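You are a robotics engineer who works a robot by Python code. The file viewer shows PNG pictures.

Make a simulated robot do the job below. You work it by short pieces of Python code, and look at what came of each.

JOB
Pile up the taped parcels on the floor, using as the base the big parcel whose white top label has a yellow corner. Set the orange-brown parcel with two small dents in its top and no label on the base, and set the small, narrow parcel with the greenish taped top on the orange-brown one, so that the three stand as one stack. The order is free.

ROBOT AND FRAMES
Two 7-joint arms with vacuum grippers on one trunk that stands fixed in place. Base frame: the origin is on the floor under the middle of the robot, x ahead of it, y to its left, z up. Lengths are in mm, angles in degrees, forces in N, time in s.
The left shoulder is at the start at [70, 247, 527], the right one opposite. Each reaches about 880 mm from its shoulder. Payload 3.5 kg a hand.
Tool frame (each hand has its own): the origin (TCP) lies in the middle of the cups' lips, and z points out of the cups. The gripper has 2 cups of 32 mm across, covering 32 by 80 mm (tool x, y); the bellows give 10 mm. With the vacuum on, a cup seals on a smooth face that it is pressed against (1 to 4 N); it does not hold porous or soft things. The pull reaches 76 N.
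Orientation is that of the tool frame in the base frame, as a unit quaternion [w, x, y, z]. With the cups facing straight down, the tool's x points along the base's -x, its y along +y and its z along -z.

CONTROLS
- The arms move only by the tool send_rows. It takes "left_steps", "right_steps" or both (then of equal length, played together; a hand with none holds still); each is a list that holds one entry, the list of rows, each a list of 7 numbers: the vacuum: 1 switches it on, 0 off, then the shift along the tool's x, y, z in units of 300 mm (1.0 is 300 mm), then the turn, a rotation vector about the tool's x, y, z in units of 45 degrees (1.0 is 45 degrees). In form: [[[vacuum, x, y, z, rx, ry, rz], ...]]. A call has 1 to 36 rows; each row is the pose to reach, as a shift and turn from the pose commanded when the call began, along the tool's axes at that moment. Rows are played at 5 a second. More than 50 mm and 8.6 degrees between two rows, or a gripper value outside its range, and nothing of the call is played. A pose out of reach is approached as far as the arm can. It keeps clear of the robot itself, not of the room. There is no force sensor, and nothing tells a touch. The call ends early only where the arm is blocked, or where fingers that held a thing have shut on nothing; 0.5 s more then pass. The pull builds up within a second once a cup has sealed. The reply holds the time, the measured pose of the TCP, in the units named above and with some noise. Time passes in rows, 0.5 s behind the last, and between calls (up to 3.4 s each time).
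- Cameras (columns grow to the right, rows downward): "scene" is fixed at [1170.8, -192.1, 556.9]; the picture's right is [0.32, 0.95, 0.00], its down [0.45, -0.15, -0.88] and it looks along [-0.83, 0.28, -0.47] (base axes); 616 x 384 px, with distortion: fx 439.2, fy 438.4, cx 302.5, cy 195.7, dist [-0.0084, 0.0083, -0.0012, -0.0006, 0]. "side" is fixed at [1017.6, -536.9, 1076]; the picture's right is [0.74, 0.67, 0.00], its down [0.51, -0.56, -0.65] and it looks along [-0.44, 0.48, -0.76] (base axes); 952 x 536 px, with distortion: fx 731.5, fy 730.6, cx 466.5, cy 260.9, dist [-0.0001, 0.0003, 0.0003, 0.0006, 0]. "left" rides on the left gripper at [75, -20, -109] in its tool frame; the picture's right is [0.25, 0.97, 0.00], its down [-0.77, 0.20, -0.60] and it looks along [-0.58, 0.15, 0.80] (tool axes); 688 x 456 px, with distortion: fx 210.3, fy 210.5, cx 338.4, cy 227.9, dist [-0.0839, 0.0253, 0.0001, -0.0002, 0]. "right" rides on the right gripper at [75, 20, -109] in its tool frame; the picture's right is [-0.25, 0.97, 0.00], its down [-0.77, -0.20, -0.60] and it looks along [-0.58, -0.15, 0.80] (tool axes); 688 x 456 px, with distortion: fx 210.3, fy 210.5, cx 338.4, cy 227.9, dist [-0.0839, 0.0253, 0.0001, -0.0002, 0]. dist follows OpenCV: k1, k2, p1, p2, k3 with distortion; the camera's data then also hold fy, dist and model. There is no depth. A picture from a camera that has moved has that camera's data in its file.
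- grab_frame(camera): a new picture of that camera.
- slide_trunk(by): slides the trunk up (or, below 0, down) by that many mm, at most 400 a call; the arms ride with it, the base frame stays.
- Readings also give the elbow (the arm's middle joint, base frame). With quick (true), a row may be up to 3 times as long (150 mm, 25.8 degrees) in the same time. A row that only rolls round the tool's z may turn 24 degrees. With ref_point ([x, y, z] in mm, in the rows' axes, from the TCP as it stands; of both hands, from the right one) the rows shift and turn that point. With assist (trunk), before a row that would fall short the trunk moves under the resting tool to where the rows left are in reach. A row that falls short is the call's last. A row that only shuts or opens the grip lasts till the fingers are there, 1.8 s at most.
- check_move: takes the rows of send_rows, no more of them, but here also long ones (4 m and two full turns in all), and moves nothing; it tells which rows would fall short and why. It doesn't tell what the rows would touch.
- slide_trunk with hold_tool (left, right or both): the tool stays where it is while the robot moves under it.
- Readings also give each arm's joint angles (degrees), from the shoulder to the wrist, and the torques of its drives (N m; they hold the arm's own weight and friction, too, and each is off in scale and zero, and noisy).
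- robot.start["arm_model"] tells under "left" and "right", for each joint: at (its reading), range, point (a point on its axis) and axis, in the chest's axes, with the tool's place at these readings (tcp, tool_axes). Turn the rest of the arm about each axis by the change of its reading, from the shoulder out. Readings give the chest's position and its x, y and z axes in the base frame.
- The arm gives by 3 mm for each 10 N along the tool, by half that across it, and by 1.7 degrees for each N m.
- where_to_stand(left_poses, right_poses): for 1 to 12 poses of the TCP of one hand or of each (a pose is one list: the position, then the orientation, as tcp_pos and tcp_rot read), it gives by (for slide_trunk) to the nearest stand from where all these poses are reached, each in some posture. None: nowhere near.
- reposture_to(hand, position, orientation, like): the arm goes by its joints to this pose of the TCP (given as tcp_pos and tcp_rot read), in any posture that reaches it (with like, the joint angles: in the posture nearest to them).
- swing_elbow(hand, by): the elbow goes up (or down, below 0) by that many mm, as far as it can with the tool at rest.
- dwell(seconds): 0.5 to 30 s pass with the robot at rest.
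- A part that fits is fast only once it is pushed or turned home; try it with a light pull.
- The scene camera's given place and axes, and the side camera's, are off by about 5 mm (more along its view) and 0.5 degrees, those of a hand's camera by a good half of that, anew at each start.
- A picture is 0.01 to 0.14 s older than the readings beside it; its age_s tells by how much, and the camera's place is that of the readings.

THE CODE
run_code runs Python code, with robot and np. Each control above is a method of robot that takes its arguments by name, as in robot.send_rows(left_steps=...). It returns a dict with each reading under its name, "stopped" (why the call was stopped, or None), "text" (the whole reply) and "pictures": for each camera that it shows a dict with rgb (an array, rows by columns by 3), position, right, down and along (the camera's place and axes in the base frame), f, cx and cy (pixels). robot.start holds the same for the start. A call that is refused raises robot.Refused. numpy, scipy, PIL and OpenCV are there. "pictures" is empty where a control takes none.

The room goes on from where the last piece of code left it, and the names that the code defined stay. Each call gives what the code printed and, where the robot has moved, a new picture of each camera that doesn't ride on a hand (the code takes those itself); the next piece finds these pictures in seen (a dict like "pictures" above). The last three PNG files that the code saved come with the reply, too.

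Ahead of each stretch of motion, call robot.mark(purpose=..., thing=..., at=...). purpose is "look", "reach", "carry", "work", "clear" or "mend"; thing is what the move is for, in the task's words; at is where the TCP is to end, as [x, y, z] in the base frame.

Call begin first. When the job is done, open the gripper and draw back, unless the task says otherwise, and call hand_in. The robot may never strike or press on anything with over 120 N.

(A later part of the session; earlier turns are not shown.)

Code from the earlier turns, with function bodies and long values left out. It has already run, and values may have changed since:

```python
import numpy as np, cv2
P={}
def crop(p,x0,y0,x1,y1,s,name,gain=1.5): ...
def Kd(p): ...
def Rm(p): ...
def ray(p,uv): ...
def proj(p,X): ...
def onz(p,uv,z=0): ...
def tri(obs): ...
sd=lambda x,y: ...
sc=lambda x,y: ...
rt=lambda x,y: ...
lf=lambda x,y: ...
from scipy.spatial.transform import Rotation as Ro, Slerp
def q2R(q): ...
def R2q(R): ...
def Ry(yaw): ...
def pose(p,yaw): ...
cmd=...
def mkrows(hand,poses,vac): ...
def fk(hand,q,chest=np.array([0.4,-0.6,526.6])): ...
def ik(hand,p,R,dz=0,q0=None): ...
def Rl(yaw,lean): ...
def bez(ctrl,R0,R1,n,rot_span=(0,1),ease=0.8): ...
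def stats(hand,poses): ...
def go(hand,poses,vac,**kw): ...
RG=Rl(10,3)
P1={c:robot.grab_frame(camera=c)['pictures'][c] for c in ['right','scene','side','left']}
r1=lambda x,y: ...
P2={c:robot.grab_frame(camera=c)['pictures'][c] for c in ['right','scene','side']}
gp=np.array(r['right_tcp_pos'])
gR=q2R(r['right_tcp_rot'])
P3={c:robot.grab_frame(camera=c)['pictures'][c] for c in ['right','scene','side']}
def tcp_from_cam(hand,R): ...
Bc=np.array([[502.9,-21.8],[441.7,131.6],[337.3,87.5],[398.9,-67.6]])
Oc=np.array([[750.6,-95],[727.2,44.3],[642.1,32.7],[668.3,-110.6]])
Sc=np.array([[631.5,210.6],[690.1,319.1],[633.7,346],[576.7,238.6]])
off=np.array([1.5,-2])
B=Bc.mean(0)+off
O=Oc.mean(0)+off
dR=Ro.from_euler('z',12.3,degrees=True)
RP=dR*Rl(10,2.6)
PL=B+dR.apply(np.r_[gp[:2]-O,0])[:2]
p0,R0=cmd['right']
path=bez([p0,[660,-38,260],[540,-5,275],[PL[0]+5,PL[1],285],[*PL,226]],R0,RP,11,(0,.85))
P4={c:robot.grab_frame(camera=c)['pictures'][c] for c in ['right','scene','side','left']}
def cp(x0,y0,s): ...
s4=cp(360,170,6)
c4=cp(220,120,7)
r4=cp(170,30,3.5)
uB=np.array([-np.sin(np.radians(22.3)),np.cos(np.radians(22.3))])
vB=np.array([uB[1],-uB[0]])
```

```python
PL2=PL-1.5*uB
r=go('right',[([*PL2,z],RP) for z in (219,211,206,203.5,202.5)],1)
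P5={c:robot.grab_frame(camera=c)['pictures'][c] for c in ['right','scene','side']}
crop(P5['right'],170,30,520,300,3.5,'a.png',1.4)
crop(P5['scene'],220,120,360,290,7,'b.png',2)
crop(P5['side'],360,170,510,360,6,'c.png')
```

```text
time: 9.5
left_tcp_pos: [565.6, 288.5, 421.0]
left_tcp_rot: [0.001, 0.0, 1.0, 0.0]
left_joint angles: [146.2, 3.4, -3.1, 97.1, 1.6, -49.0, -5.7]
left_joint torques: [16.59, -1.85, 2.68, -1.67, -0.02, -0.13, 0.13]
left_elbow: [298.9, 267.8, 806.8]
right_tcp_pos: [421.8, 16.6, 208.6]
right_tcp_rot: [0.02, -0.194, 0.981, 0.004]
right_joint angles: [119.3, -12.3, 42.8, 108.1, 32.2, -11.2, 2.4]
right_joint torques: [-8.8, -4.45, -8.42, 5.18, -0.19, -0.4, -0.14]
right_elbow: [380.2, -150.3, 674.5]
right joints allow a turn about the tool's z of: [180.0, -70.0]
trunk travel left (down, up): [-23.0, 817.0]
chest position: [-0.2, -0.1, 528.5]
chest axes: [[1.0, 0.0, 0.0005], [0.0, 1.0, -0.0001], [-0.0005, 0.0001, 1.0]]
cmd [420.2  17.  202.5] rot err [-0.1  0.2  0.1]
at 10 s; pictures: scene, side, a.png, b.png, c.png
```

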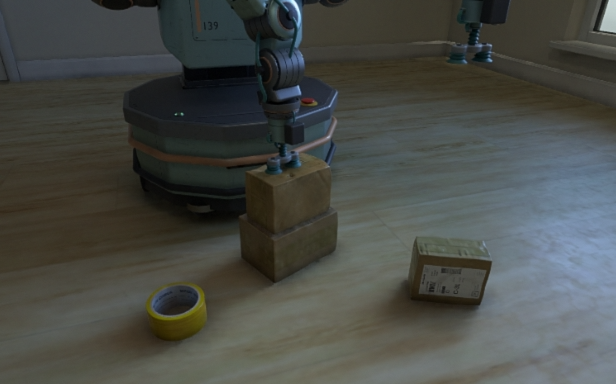

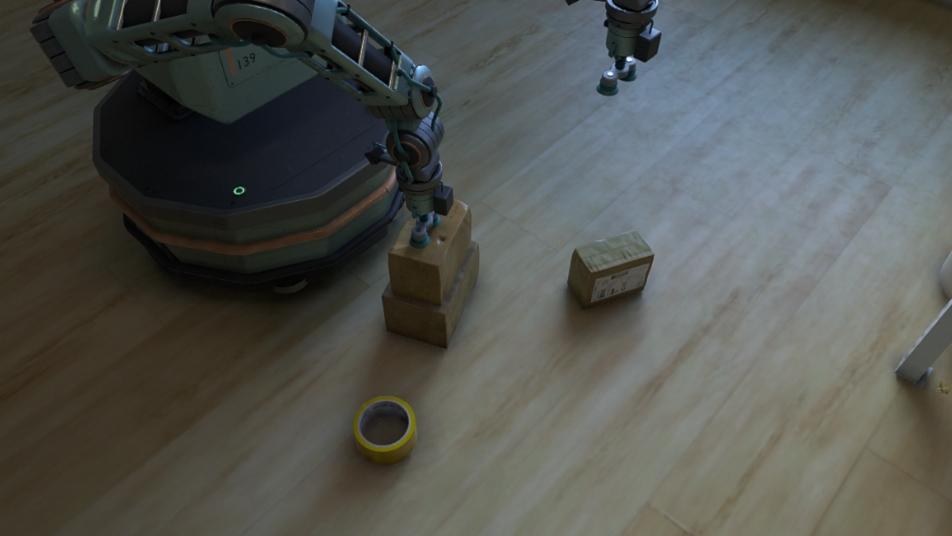

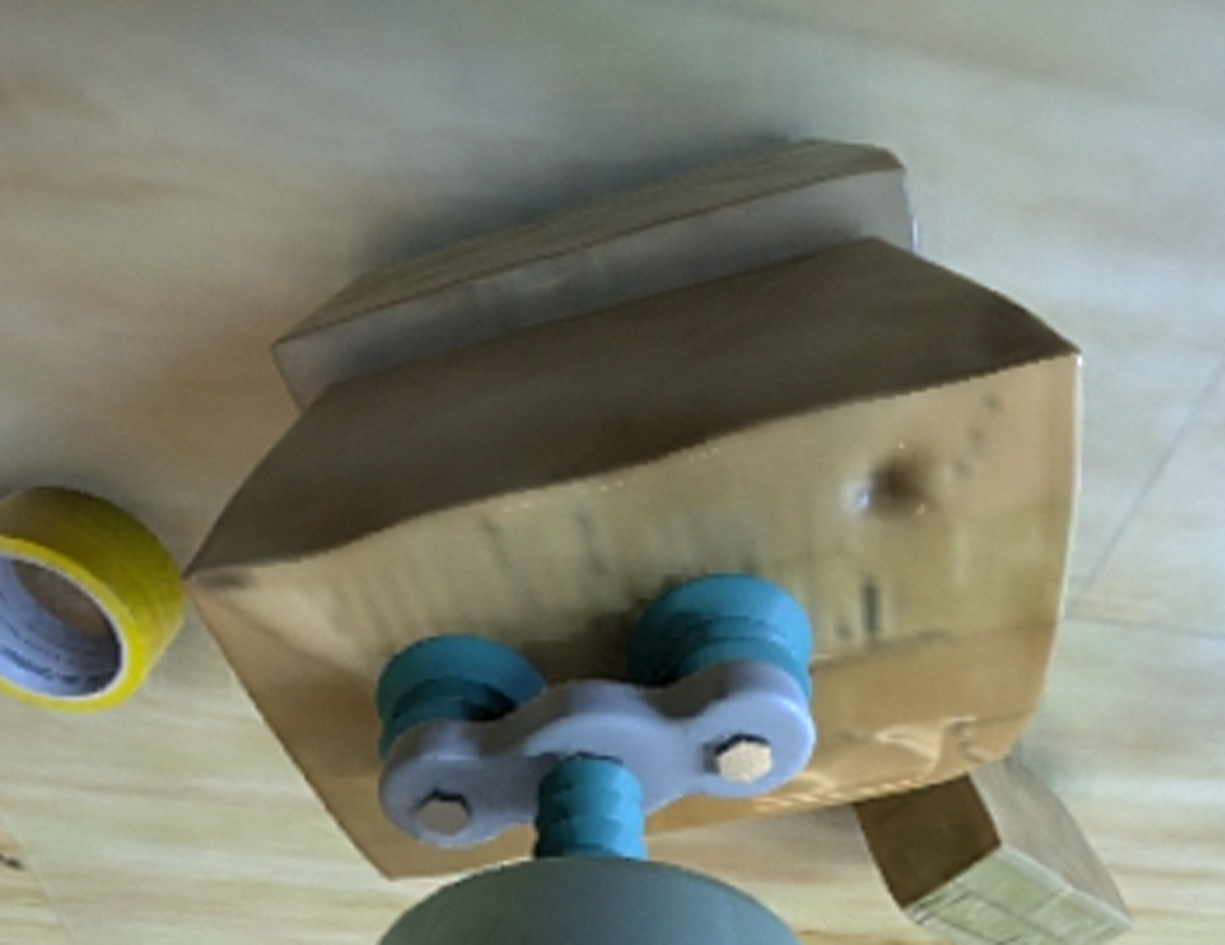

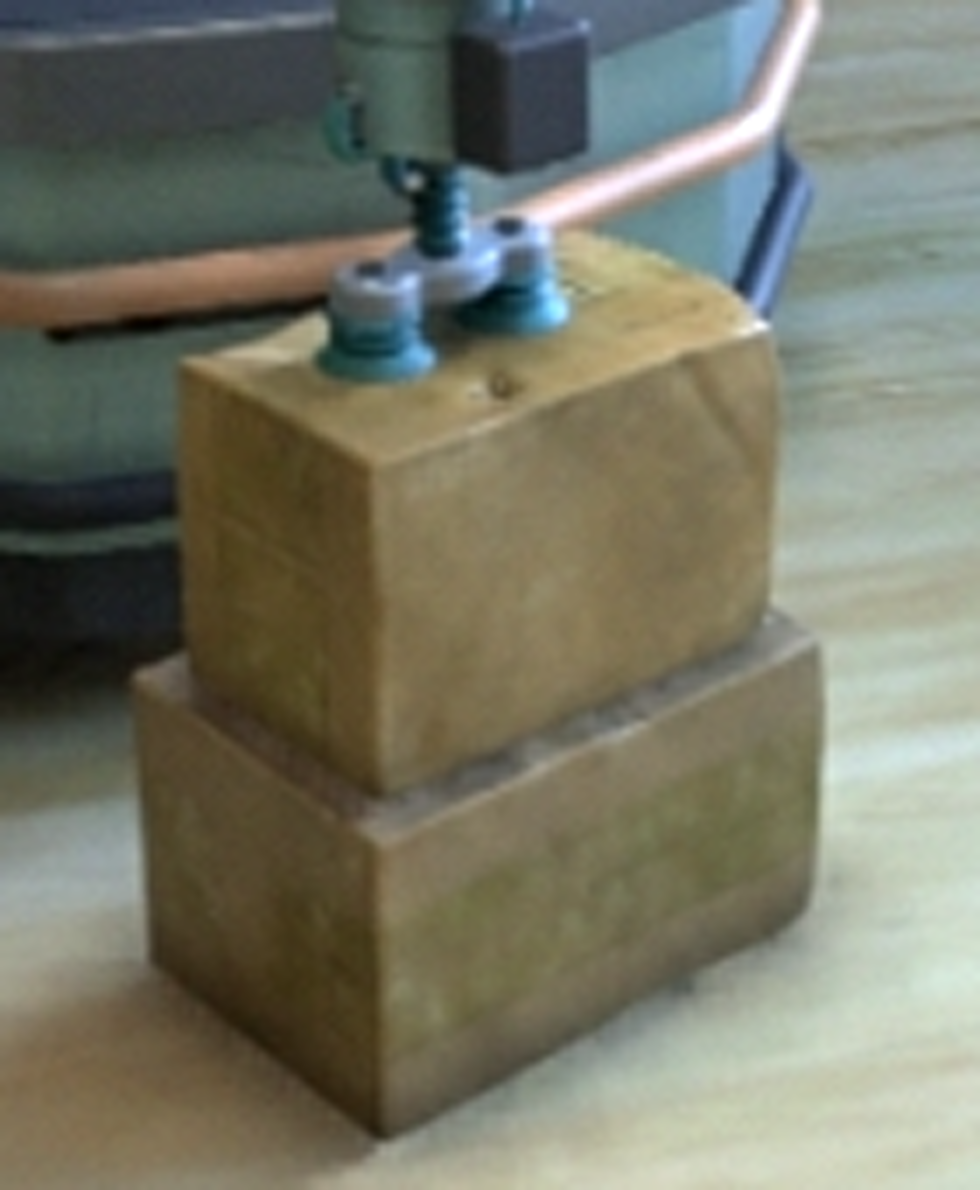

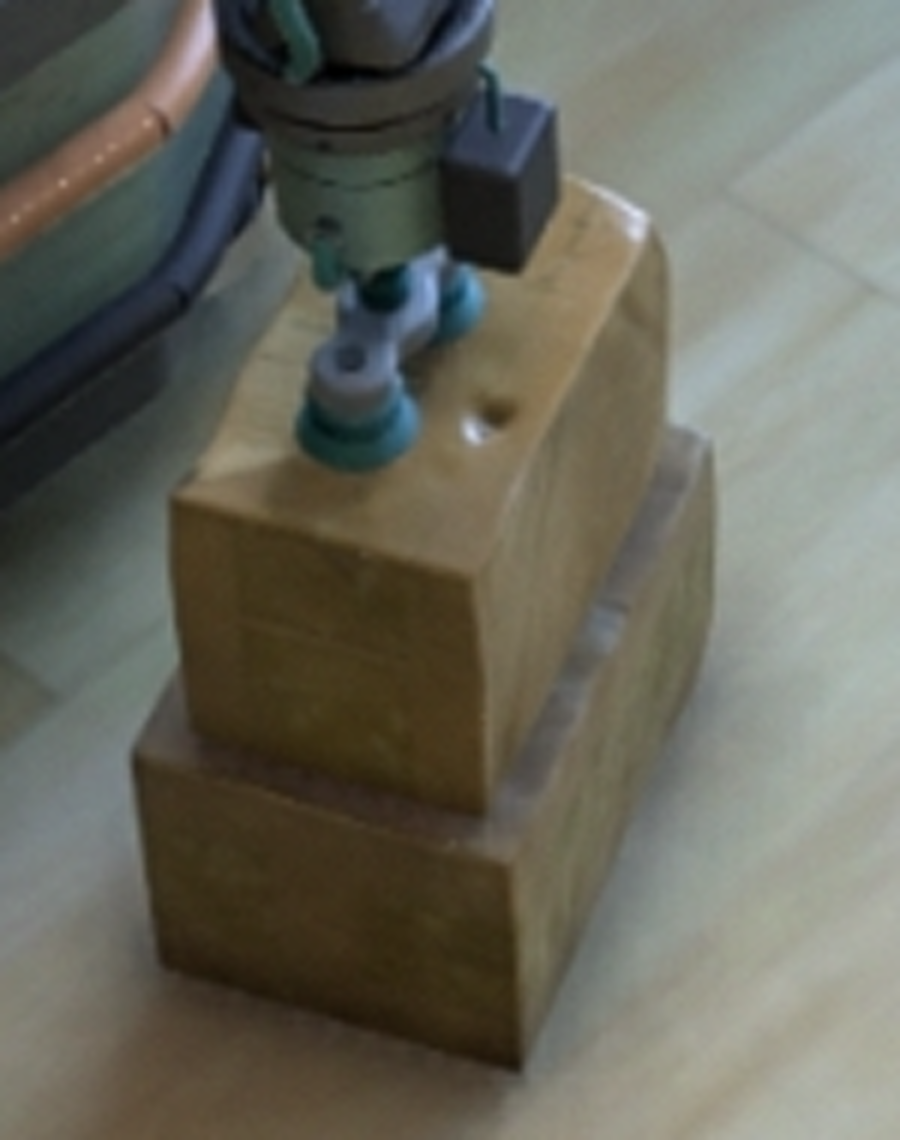

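```python
robot.mark(purpose='clear',thing='orange-brown parcel',at=[450,-230,335])
path=[([*PL2,z],RP) for z in (203,204,205,207)]+bez([[*PL2,207],[*PL2,300],[430,-80,330],[450,-230,335]],RP,Ry(5),11,(.2,1))
print(stats('right',path),robot.check_move(right_steps=mkrows('right',path,0))['text'])
r=go('right',path,0)
P6={c:robot.grab_frame(camera=c)['pictures'][c] for c in ['right','scene','side']}
crop(P6['scene'],220,120,360,290,7,'b.png',2)
crop(P6['side'],360,170,510,360,6,'c.png')
```

```text
(15, np.float64(39.43660429197266), np.float64(2.7763764670221063)) every row is in reach
time: 13.4
left_tcp_pos: [565.7, 288.5, 420.7]
left_tcp_rot: [0.001, 0.0, 1.0, 0.0]
left_joint angles: [146.3, 3.4, -3.1, 97.0, 1.6, -49.1, -5.7]
left_joint torques: [17.05, -2.49, 2.8, -1.87, -0.02, -0.25, 0.18]
left_elbow: [293.8, 267.7, 806.0]
right_tcp_pos: [448.2, -228.5, 335.5]
right_tcp_rot: [0.0, -0.043, 0.999, 0.002]
right_joint angles: [142.3, 22.2, 27.1, 123.5, 35.9, -22.7, -10.0]
right_joint torques: [12.69, -2.03, 7.43, -3.12, 0.07, -0.07, -0.25]
right_elbow: [298.7, -367.3, 774.4]
right joints allow a turn about the tool's z of: [180.0, -170.0]
trunk travel left (down, up): [-23.0, 817.0]
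chest position: [-0.1, 0.2, 526.4]
chest axes: [[1.0, 0.0, -0.0001], [0.0, 1.0, 0.0], [0.0001, 0.0, 1.0]]
cmd [ 450. -230.  335.] rot err [ 0.2  0.  -0.1]
at 13 s; pictures: scene, side, b.png, c.png
```

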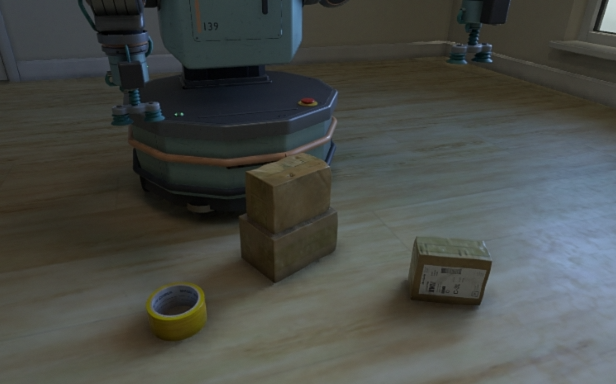

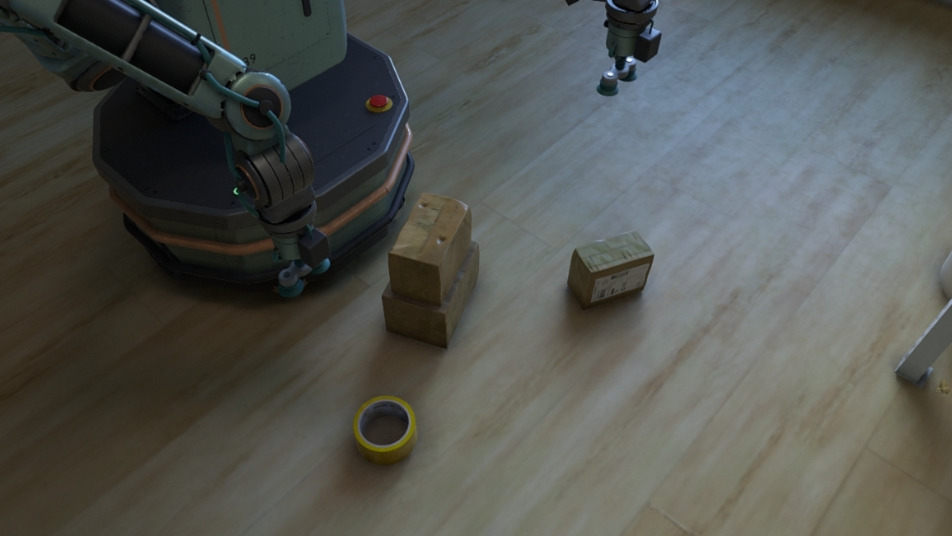

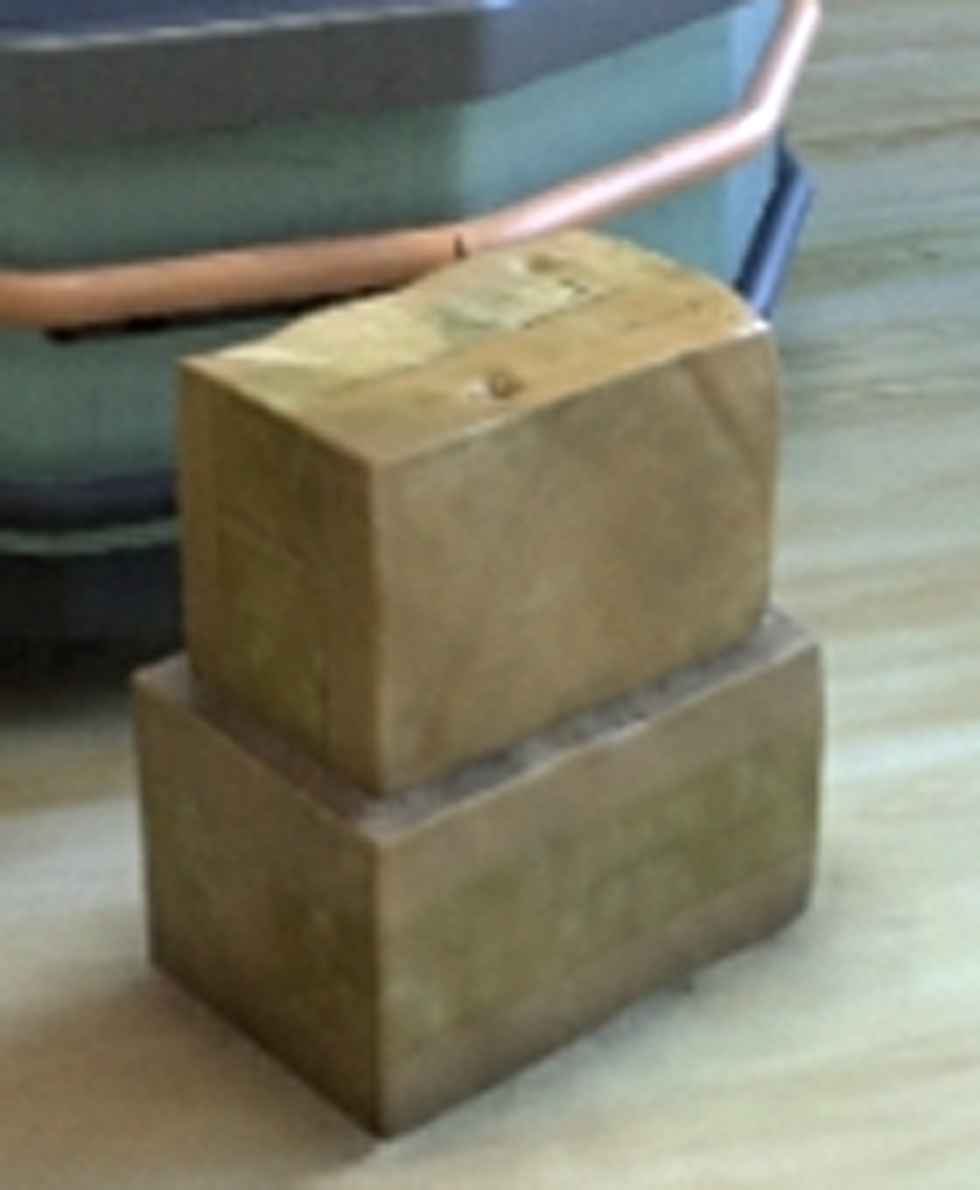

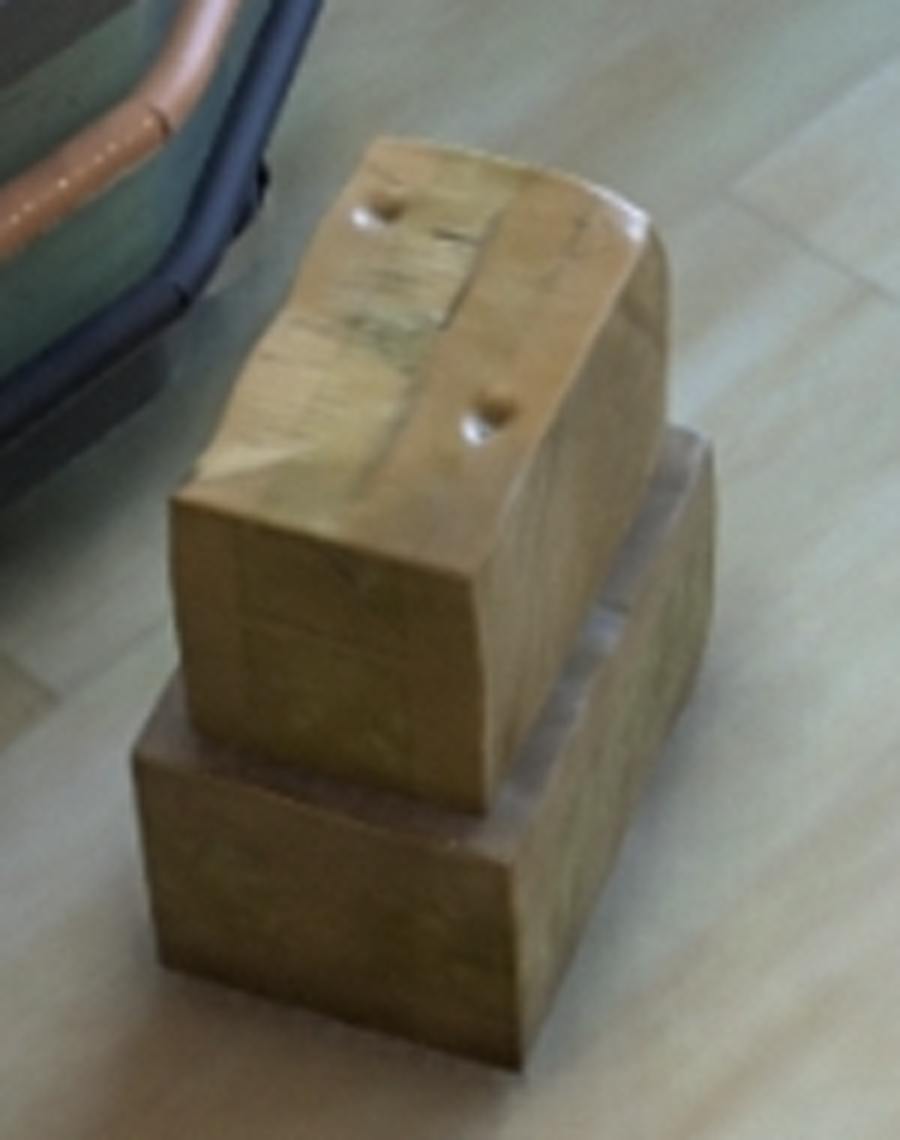

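```python
RS=Ry(-27.5);S=np.array([635.,276.6])
p0,R0=cmd['left']
path=bez([p0,[620,280,330],[*S,260],[*S,130]],R0,RS,11,(0,.8))
print(stats('left',path));t=robot.check_move(left_steps=mkrows('left',path+[([*S,98],RS)],0))['text'];print(t)
assert 'every row' in t
robot.mark(purpose='reach',thing='small, narrow parcel with the greenish taped top',at=[635,276.6,103])
r=go('left',path,0)
P7={c:robot.grab_frame(camera=c)['pictures'][c] for c in ['left','scene','side']}
crop(P7['left'],170,60,520,330,3.5,'a.png',1.6)
crop(P7['scene'],385,180,525,320,7,'b.png',2)
crop(P7['side'],545,180,685,320,7,'c.png')
```

```text
(11, np.float64(38.602143190675136), np.float64(4.364669421487603))
every row is in reach
time: 16.0
left_tcp_pos: [633.6, 277.0, 130.7]
left_tcp_rot: [-0.001, 0.24, 0.971, -0.001]
left_joint angles: [103.4, 0.9, -5.3, 69.5, -6.0, -33.9, -26.5]
left_joint torques: [21.54, -1.76, 2.18, -0.53, 0.04, -0.25, 0.18]
left_elbow: [426.3, 257.7, 582.6]
right_tcp_pos: [448.3, -228.4, 335.5]
right_tcp_rot: [0.0, -0.043, 0.999, 0.002]
right_joint angles: [142.2, 22.2, 27.1, 123.5, 36.0, -22.7, -10.0]
right_joint torques: [13.45, -1.02, 7.08, -3.76, 0.09, -0.16, -0.32]
right_elbow: [296.6, -368.2, 774.5]
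left joints allow a turn about the tool's z of: [200.0, -260.0]
trunk travel left (down, up): [-23.0, 817.0]
chest position: [-0.1, 0.2, 526.3]
chest axes: [[1.0, 0.0, -0.0002], [0.0, 1.0, 0.0], [0.0002, 0.0, 1.0]]
cmd [635.  276.6 130. ] rot err [-0.1  0.1 -0.3]
at 16 s; pictures: scene, side, a.png, b.png, c.png
```

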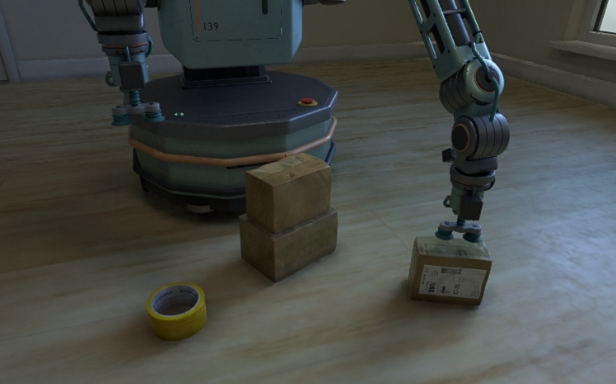

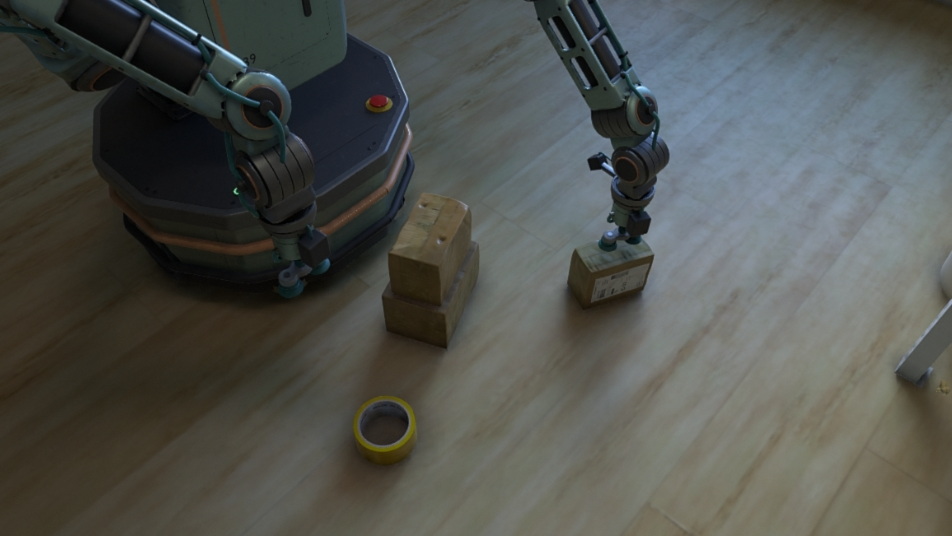

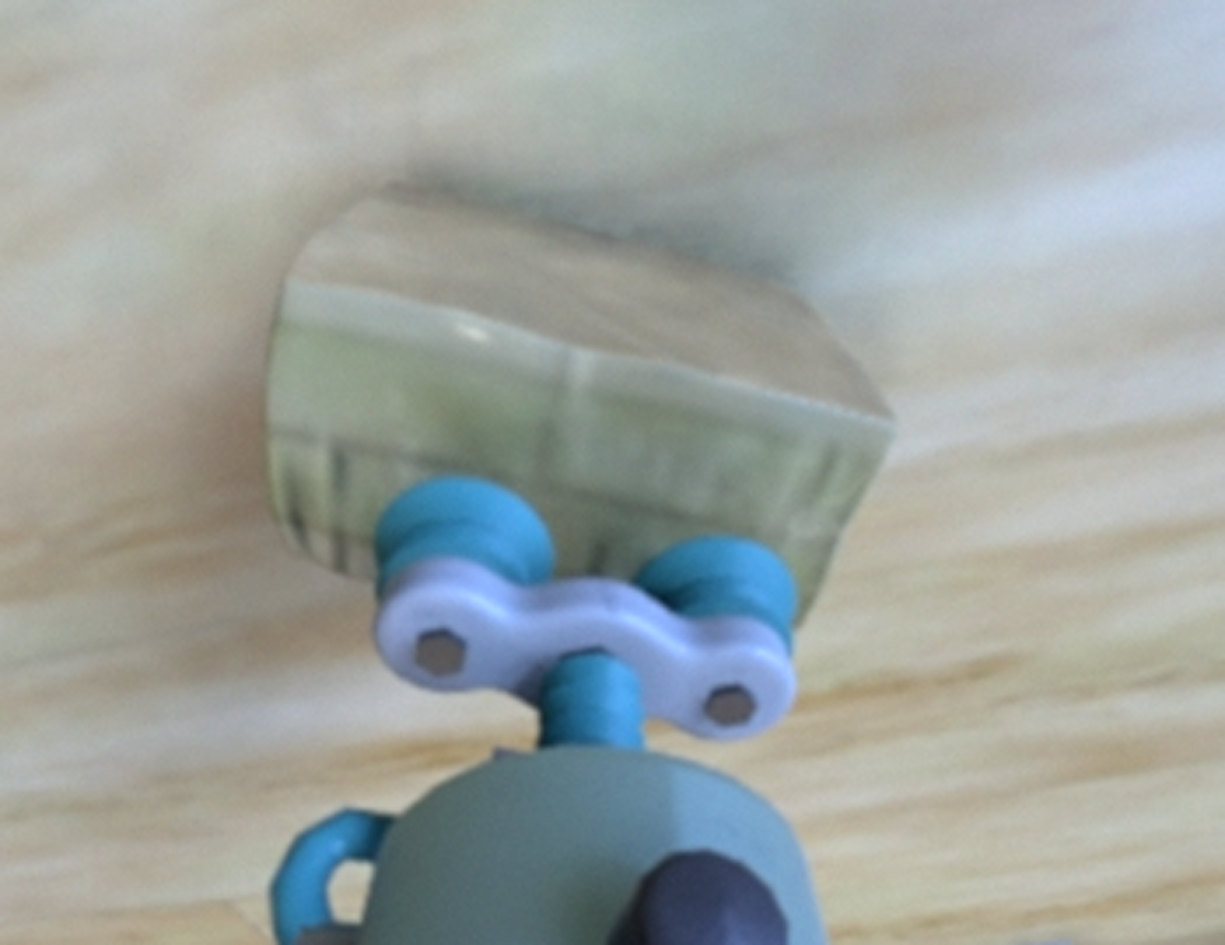

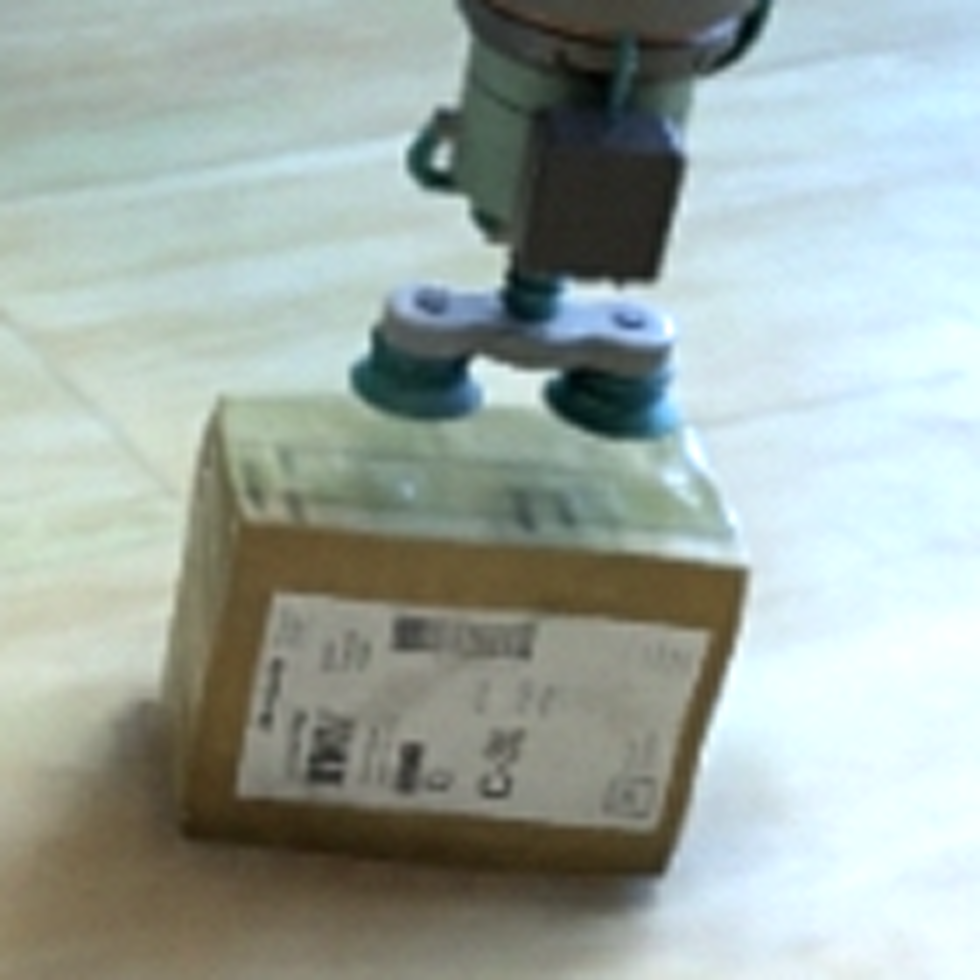

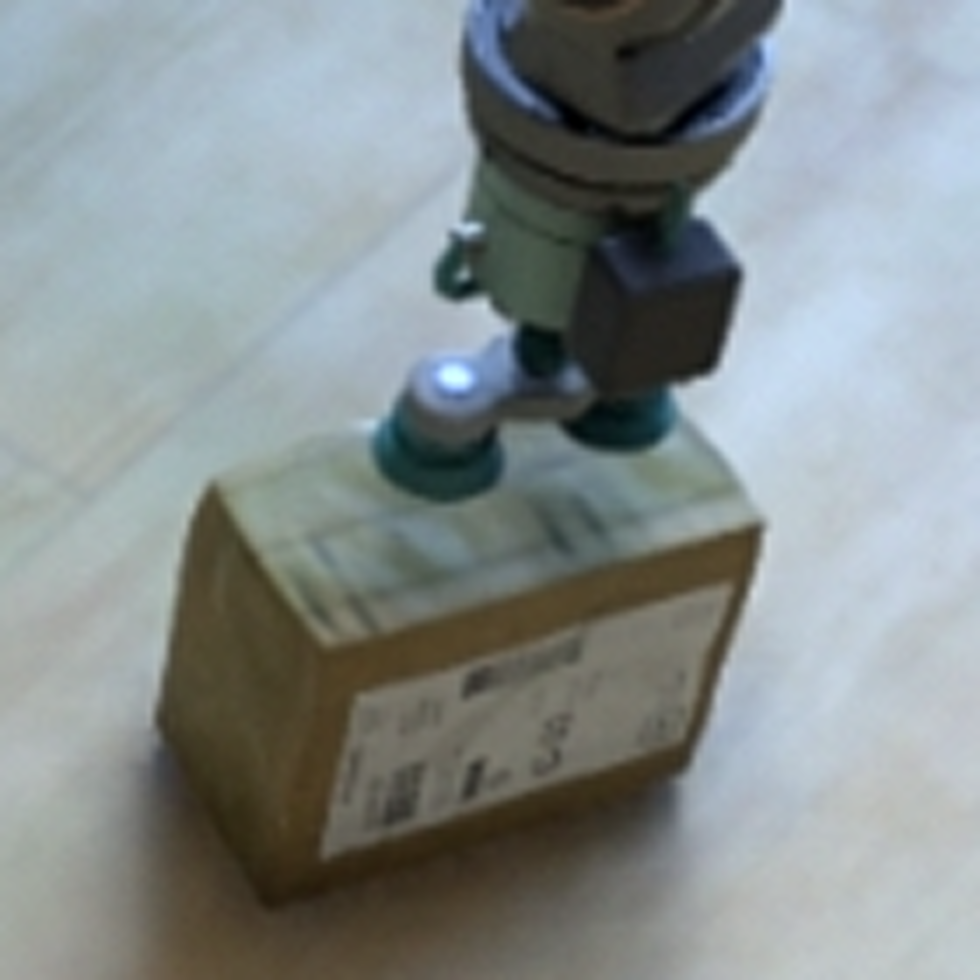

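```python
s7=cp(545,180,7);c7=cp(385,180,7)
X={}
for k,(a,b) in {'cup1':((438,455),(416,388)),'cup2':((620,405),(613,405)),'near':((330,648),(243,521)),'left':((215,482),(220,399)),'right':((765,523),(750,567)),'seam1':((313,541),(285,452)),'dark':((560,530),(525,515))}.items():
    X[k],e=tri([(P['side'],s7(*a)),(P['scene'],c7(*b))]);print(k,X[k],e)
print((X['cup1']+X['cup2'])/2,(X['left']+X['right'])/2,Sc.mean(0))
for uv in [(287,279),(896,422),(283,535),(330,440),(830,535)]: print(onz(P7['left'],r1(*uv),102))
s4=cp(360,170,6);c4=cp(220,120,7)
Ot=np.array([tri([(P['side'],s4(*a)),(P['scene'],c4(*b))])[0] for a,b in [((474,575),(375,467)),((655,218),(770,330)),((377,138),(570,230)),((170,497),(181,362))]]);print(Ot,Ot.mean(0))
```

```text
cup1 [625.7 261.7 122.2] [1.0, 1.0]
cup2 [650.5 303.7 124.1] [0.1, 0.1]
near [633.2 210.1  98. ] [0.3, 0.3]
left [577.2 238.5  94. ] [0.3, 0.3]
right [690.1 319.3  96.9] [0.8, 0.8]
seam1 [608.7 237.7  96.7] [0.9, 0.9]
dark [653.  281.1  97. ] [0.1, 0.1]
[638.1 282.7 123.2] [633.6 278.9  95.4] [633.  278.6]
[580.6 234.2 102. ]
[634.4 342.3 102. ]
[631.5 207.8 102. ]
[612.4 228.4 102. ]
[659.2 327.9 102. ]
[[486.2 -15.9 198.7]
 [430.4 116.3 194.6]
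 [353.8  82.3 200. ]
 [407.  -49.8 198.4]] [419.4  33.2 197.9]
at 16 s; pictures: none, as the robot has not moved
```

```python
S2=S+np.array([-3,-3.5])
r=go('left',[([*(S+(S2-S)*a),z],RS) for a,z in ((.5,121),(.9,112),(1,106),(1,102),(1,100))],[0,0,1,1,1])
P8={c:robot.grab_frame(camera=c)['pictures'][c] for c in ['left','scene','side']}
crop(P8['left'],170,60,520,330,3.5,'a.png',1.6)
crop(P8['scene'],385,180,525,320,7,'b.png',2)
crop(P8['side'],545,180,685,320,7,'c.png')
```

```text
time: 17.2
left_tcp_pos: [632.2, 273.7, 105.7]
left_tcp_rot: [0.0, 0.24, 0.971, -0.001]
left_joint angles: [100.0, 0.8, -5.0, 67.5, -5.8, -32.5, -26.2]
left_joint torques: [-22.35, -0.46, 4.05, 9.87, 0.03, 1.14, 0.14]
left_elbow: [428.6, 255.3, 557.6]
right_tcp_pos: [447.9, -228.6, 335.9]
right_tcp_rot: [0.001, -0.043, 0.999, 0.002]
right_joint angles: [142.2, 22.2, 27.1, 123.5, 35.9, -22.6, -10.0]
right_joint torques: [13.11, -1.43, 7.16, -3.58, 0.01, -0.11, -0.2]
right_elbow: [296.6, -368.2, 774.5]
left joints allow a turn about the tool's z of: [210.0, -270.0]
trunk travel left (down, up): [-23.0, 817.0]
chest position: [-1.3, -0.8, 527.7]
chest axes: [[1.0, 0.0002, 0.0015], [-0.0002, 1.0, 0.0009], [-0.0015, -0.0009, 1.0]]
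cmd [632.  273.1 100. ] rot err [-0.1  0.  -0.3]
at 17 s; pictures: scene, side, a.png, b.png, c.png
```

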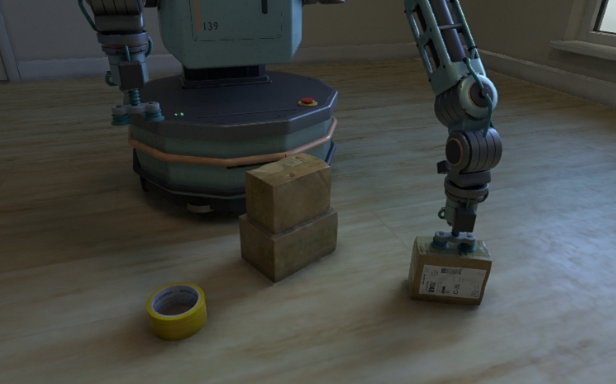

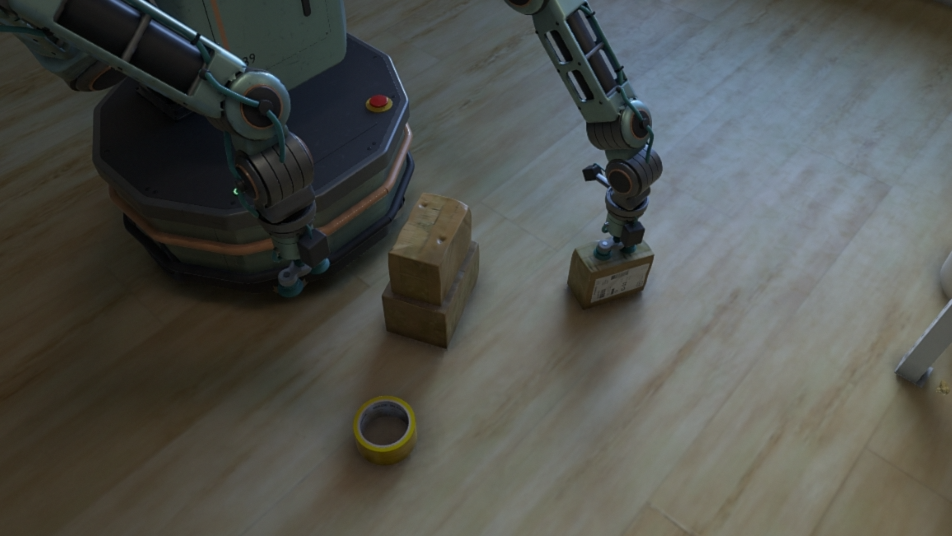

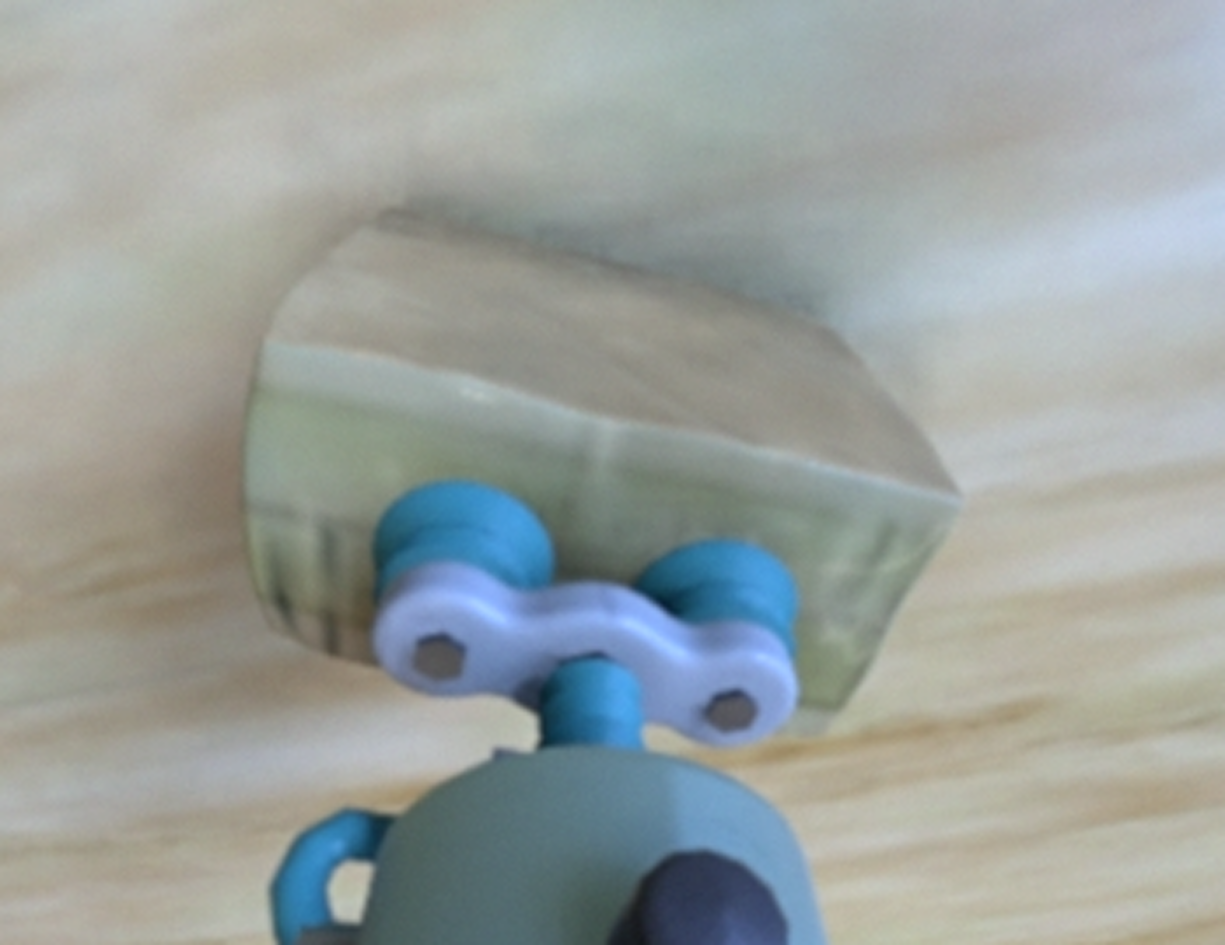

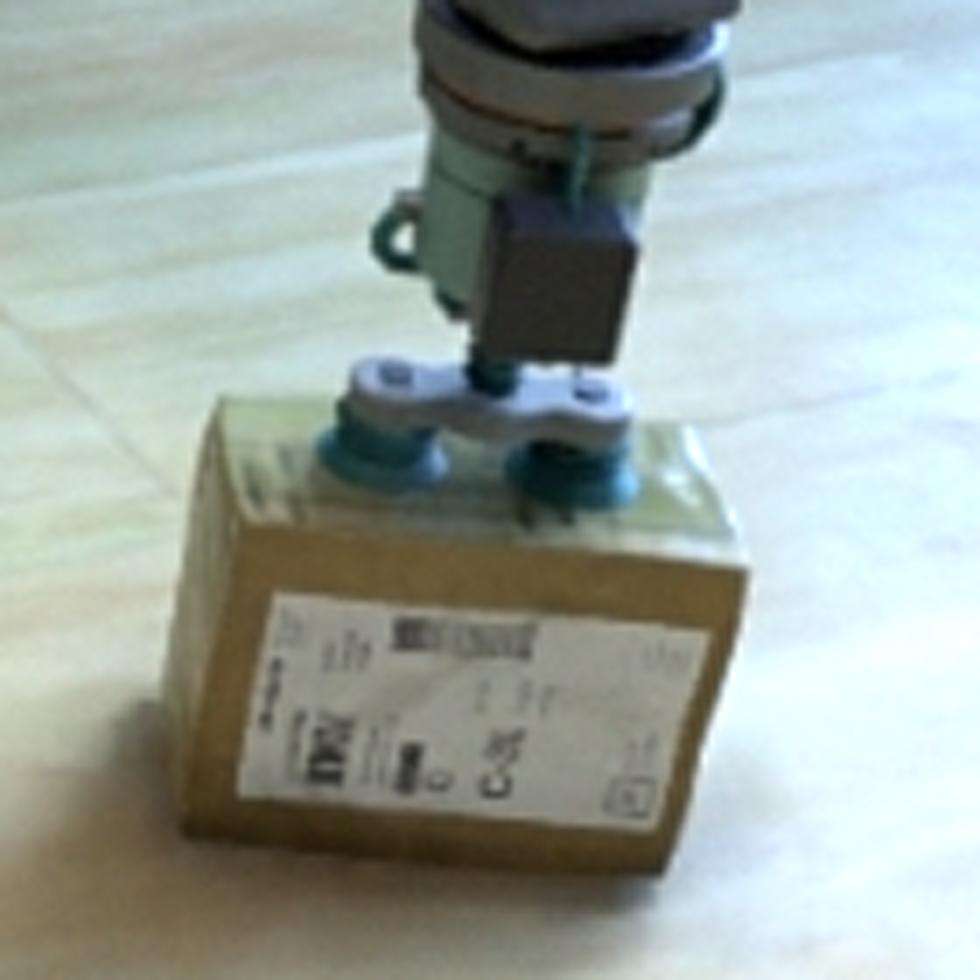

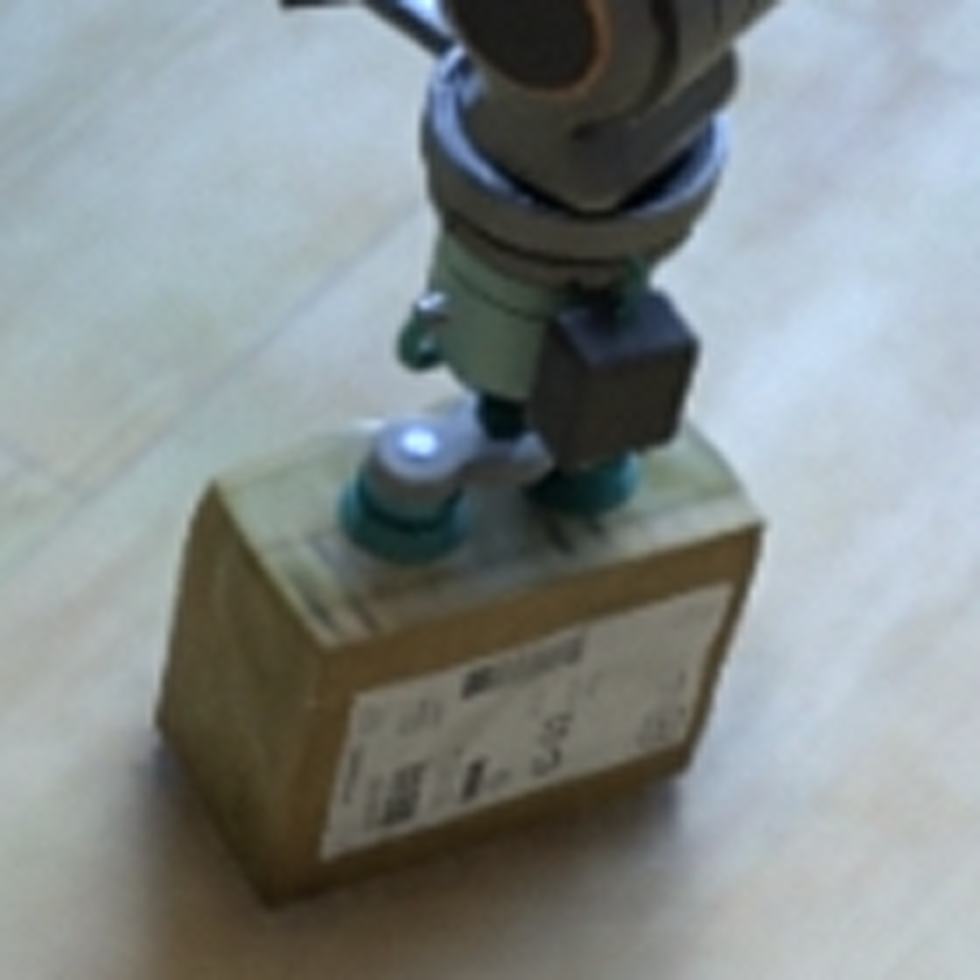

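```python
T=np.array([420.5,30.5]);RT=Ry(22.3)
path=bez([[*S2,103],[*S2,330],[590,225,395],[T[0]+10,T[1]+12,410],[*T,338]],RS,RT,17,(.15,.88))
print(stats('left',path));print(np.array([np.r_[p,np.linalg.norm(p[:2]-T)] for p,_ in path]))
t=robot.check_move(left_steps=mkrows('left',path+[([*T,308],RT)],1))['text'];print(t)
assert 'every row' in t and all(p[2]>335 for p,_ in path if np.linalg.norm(p[:2]-T)<170)
robot.mark(purpose='carry',thing='small, narrow parcel onto the orange-brown parcel',at=[420.5,30.5,314])
r=go('left',path,1)
P9={c:robot.grab_frame(camera=c)['pictures'][c] for c in ['left','scene','side','right']}
crop(P9['left'],170,60,520,330,3.5,'a.png',1.6)
crop(P9['scene'],220,80,360,250,7,'b.png',2)
crop(P9['side'],360,130,510,320,6,'c.png')
```

```text
(17, np.float64(42.97883360837921), np.float64(5.6124957827848485))
[[632.  273.1 113.3 321.8]
 [631.7 272.8 131.3 321.4]
 [631.  271.9 156.  320.3]
 [629.1 269.8 186.1 317.4]
 [625.2 265.3 220.5 311.6]
 [618.1 257.2 257.4 300.7]
 [606.  243.4 294.  282.4]
 [588.1 222.8 326.6 255.1]
 [565.1 196.5 351.6 220.1]
 [539.3 167.  368.1 181. ]
 [513.  136.9 377.2 141. ]
 [487.8 108.  380.2 102.7]
 [465.   81.8 378.   67.9]
 [445.6  59.5 371.2  38.4]
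 [431.1  42.9 360.4  16.3]
 [423.   33.4 347.5   3.8]
 [420.5  30.5 338.    0. ]]
every row is in reach
time: 21.0
left_tcp_pos: [420.5, 30.2, 338.2]
left_tcp_rot: [-0.001, -0.192, 0.981, 0.002]
left_joint angles: [147.1, -11.8, 32.8, 117.5, 9.8, -28.6, 51.2]
left_joint torques: [-9.94, -6.43, -0.75, 8.84, 0.0, -0.25, 0.18]
left_elbow: [280.0, 158.3, 802.0]
right_tcp_pos: [448.3, -228.5, 335.5]
right_tcp_rot: [0.0, -0.043, 0.999, 0.002]
right_joint angles: [142.2, 22.2, 27.1, 123.5, 36.0, -22.7, -10.0]
right_joint torques: [13.0, -1.19, 7.57, -4.31, 0.01, -0.16, -0.22]
right_elbow: [296.6, -368.2, 774.5]
left joints allow a turn about the tool's z of: [40.0, -130.0]
trunk travel left (down, up): [-23.0, 817.0]
chest position: [1.2, -0.1, 526.8]
chest axes: [[1.0, 0.0, -0.0002], [0.0, 1.0, 0.0002], [0.0002, -0.0002, 1.0]]
cmd [420.5  30.5 338. ] rot err [ 0.2  0.2 -0.2]
at 21 s; pictures: scene, side, a.png, b.png, c.png
```

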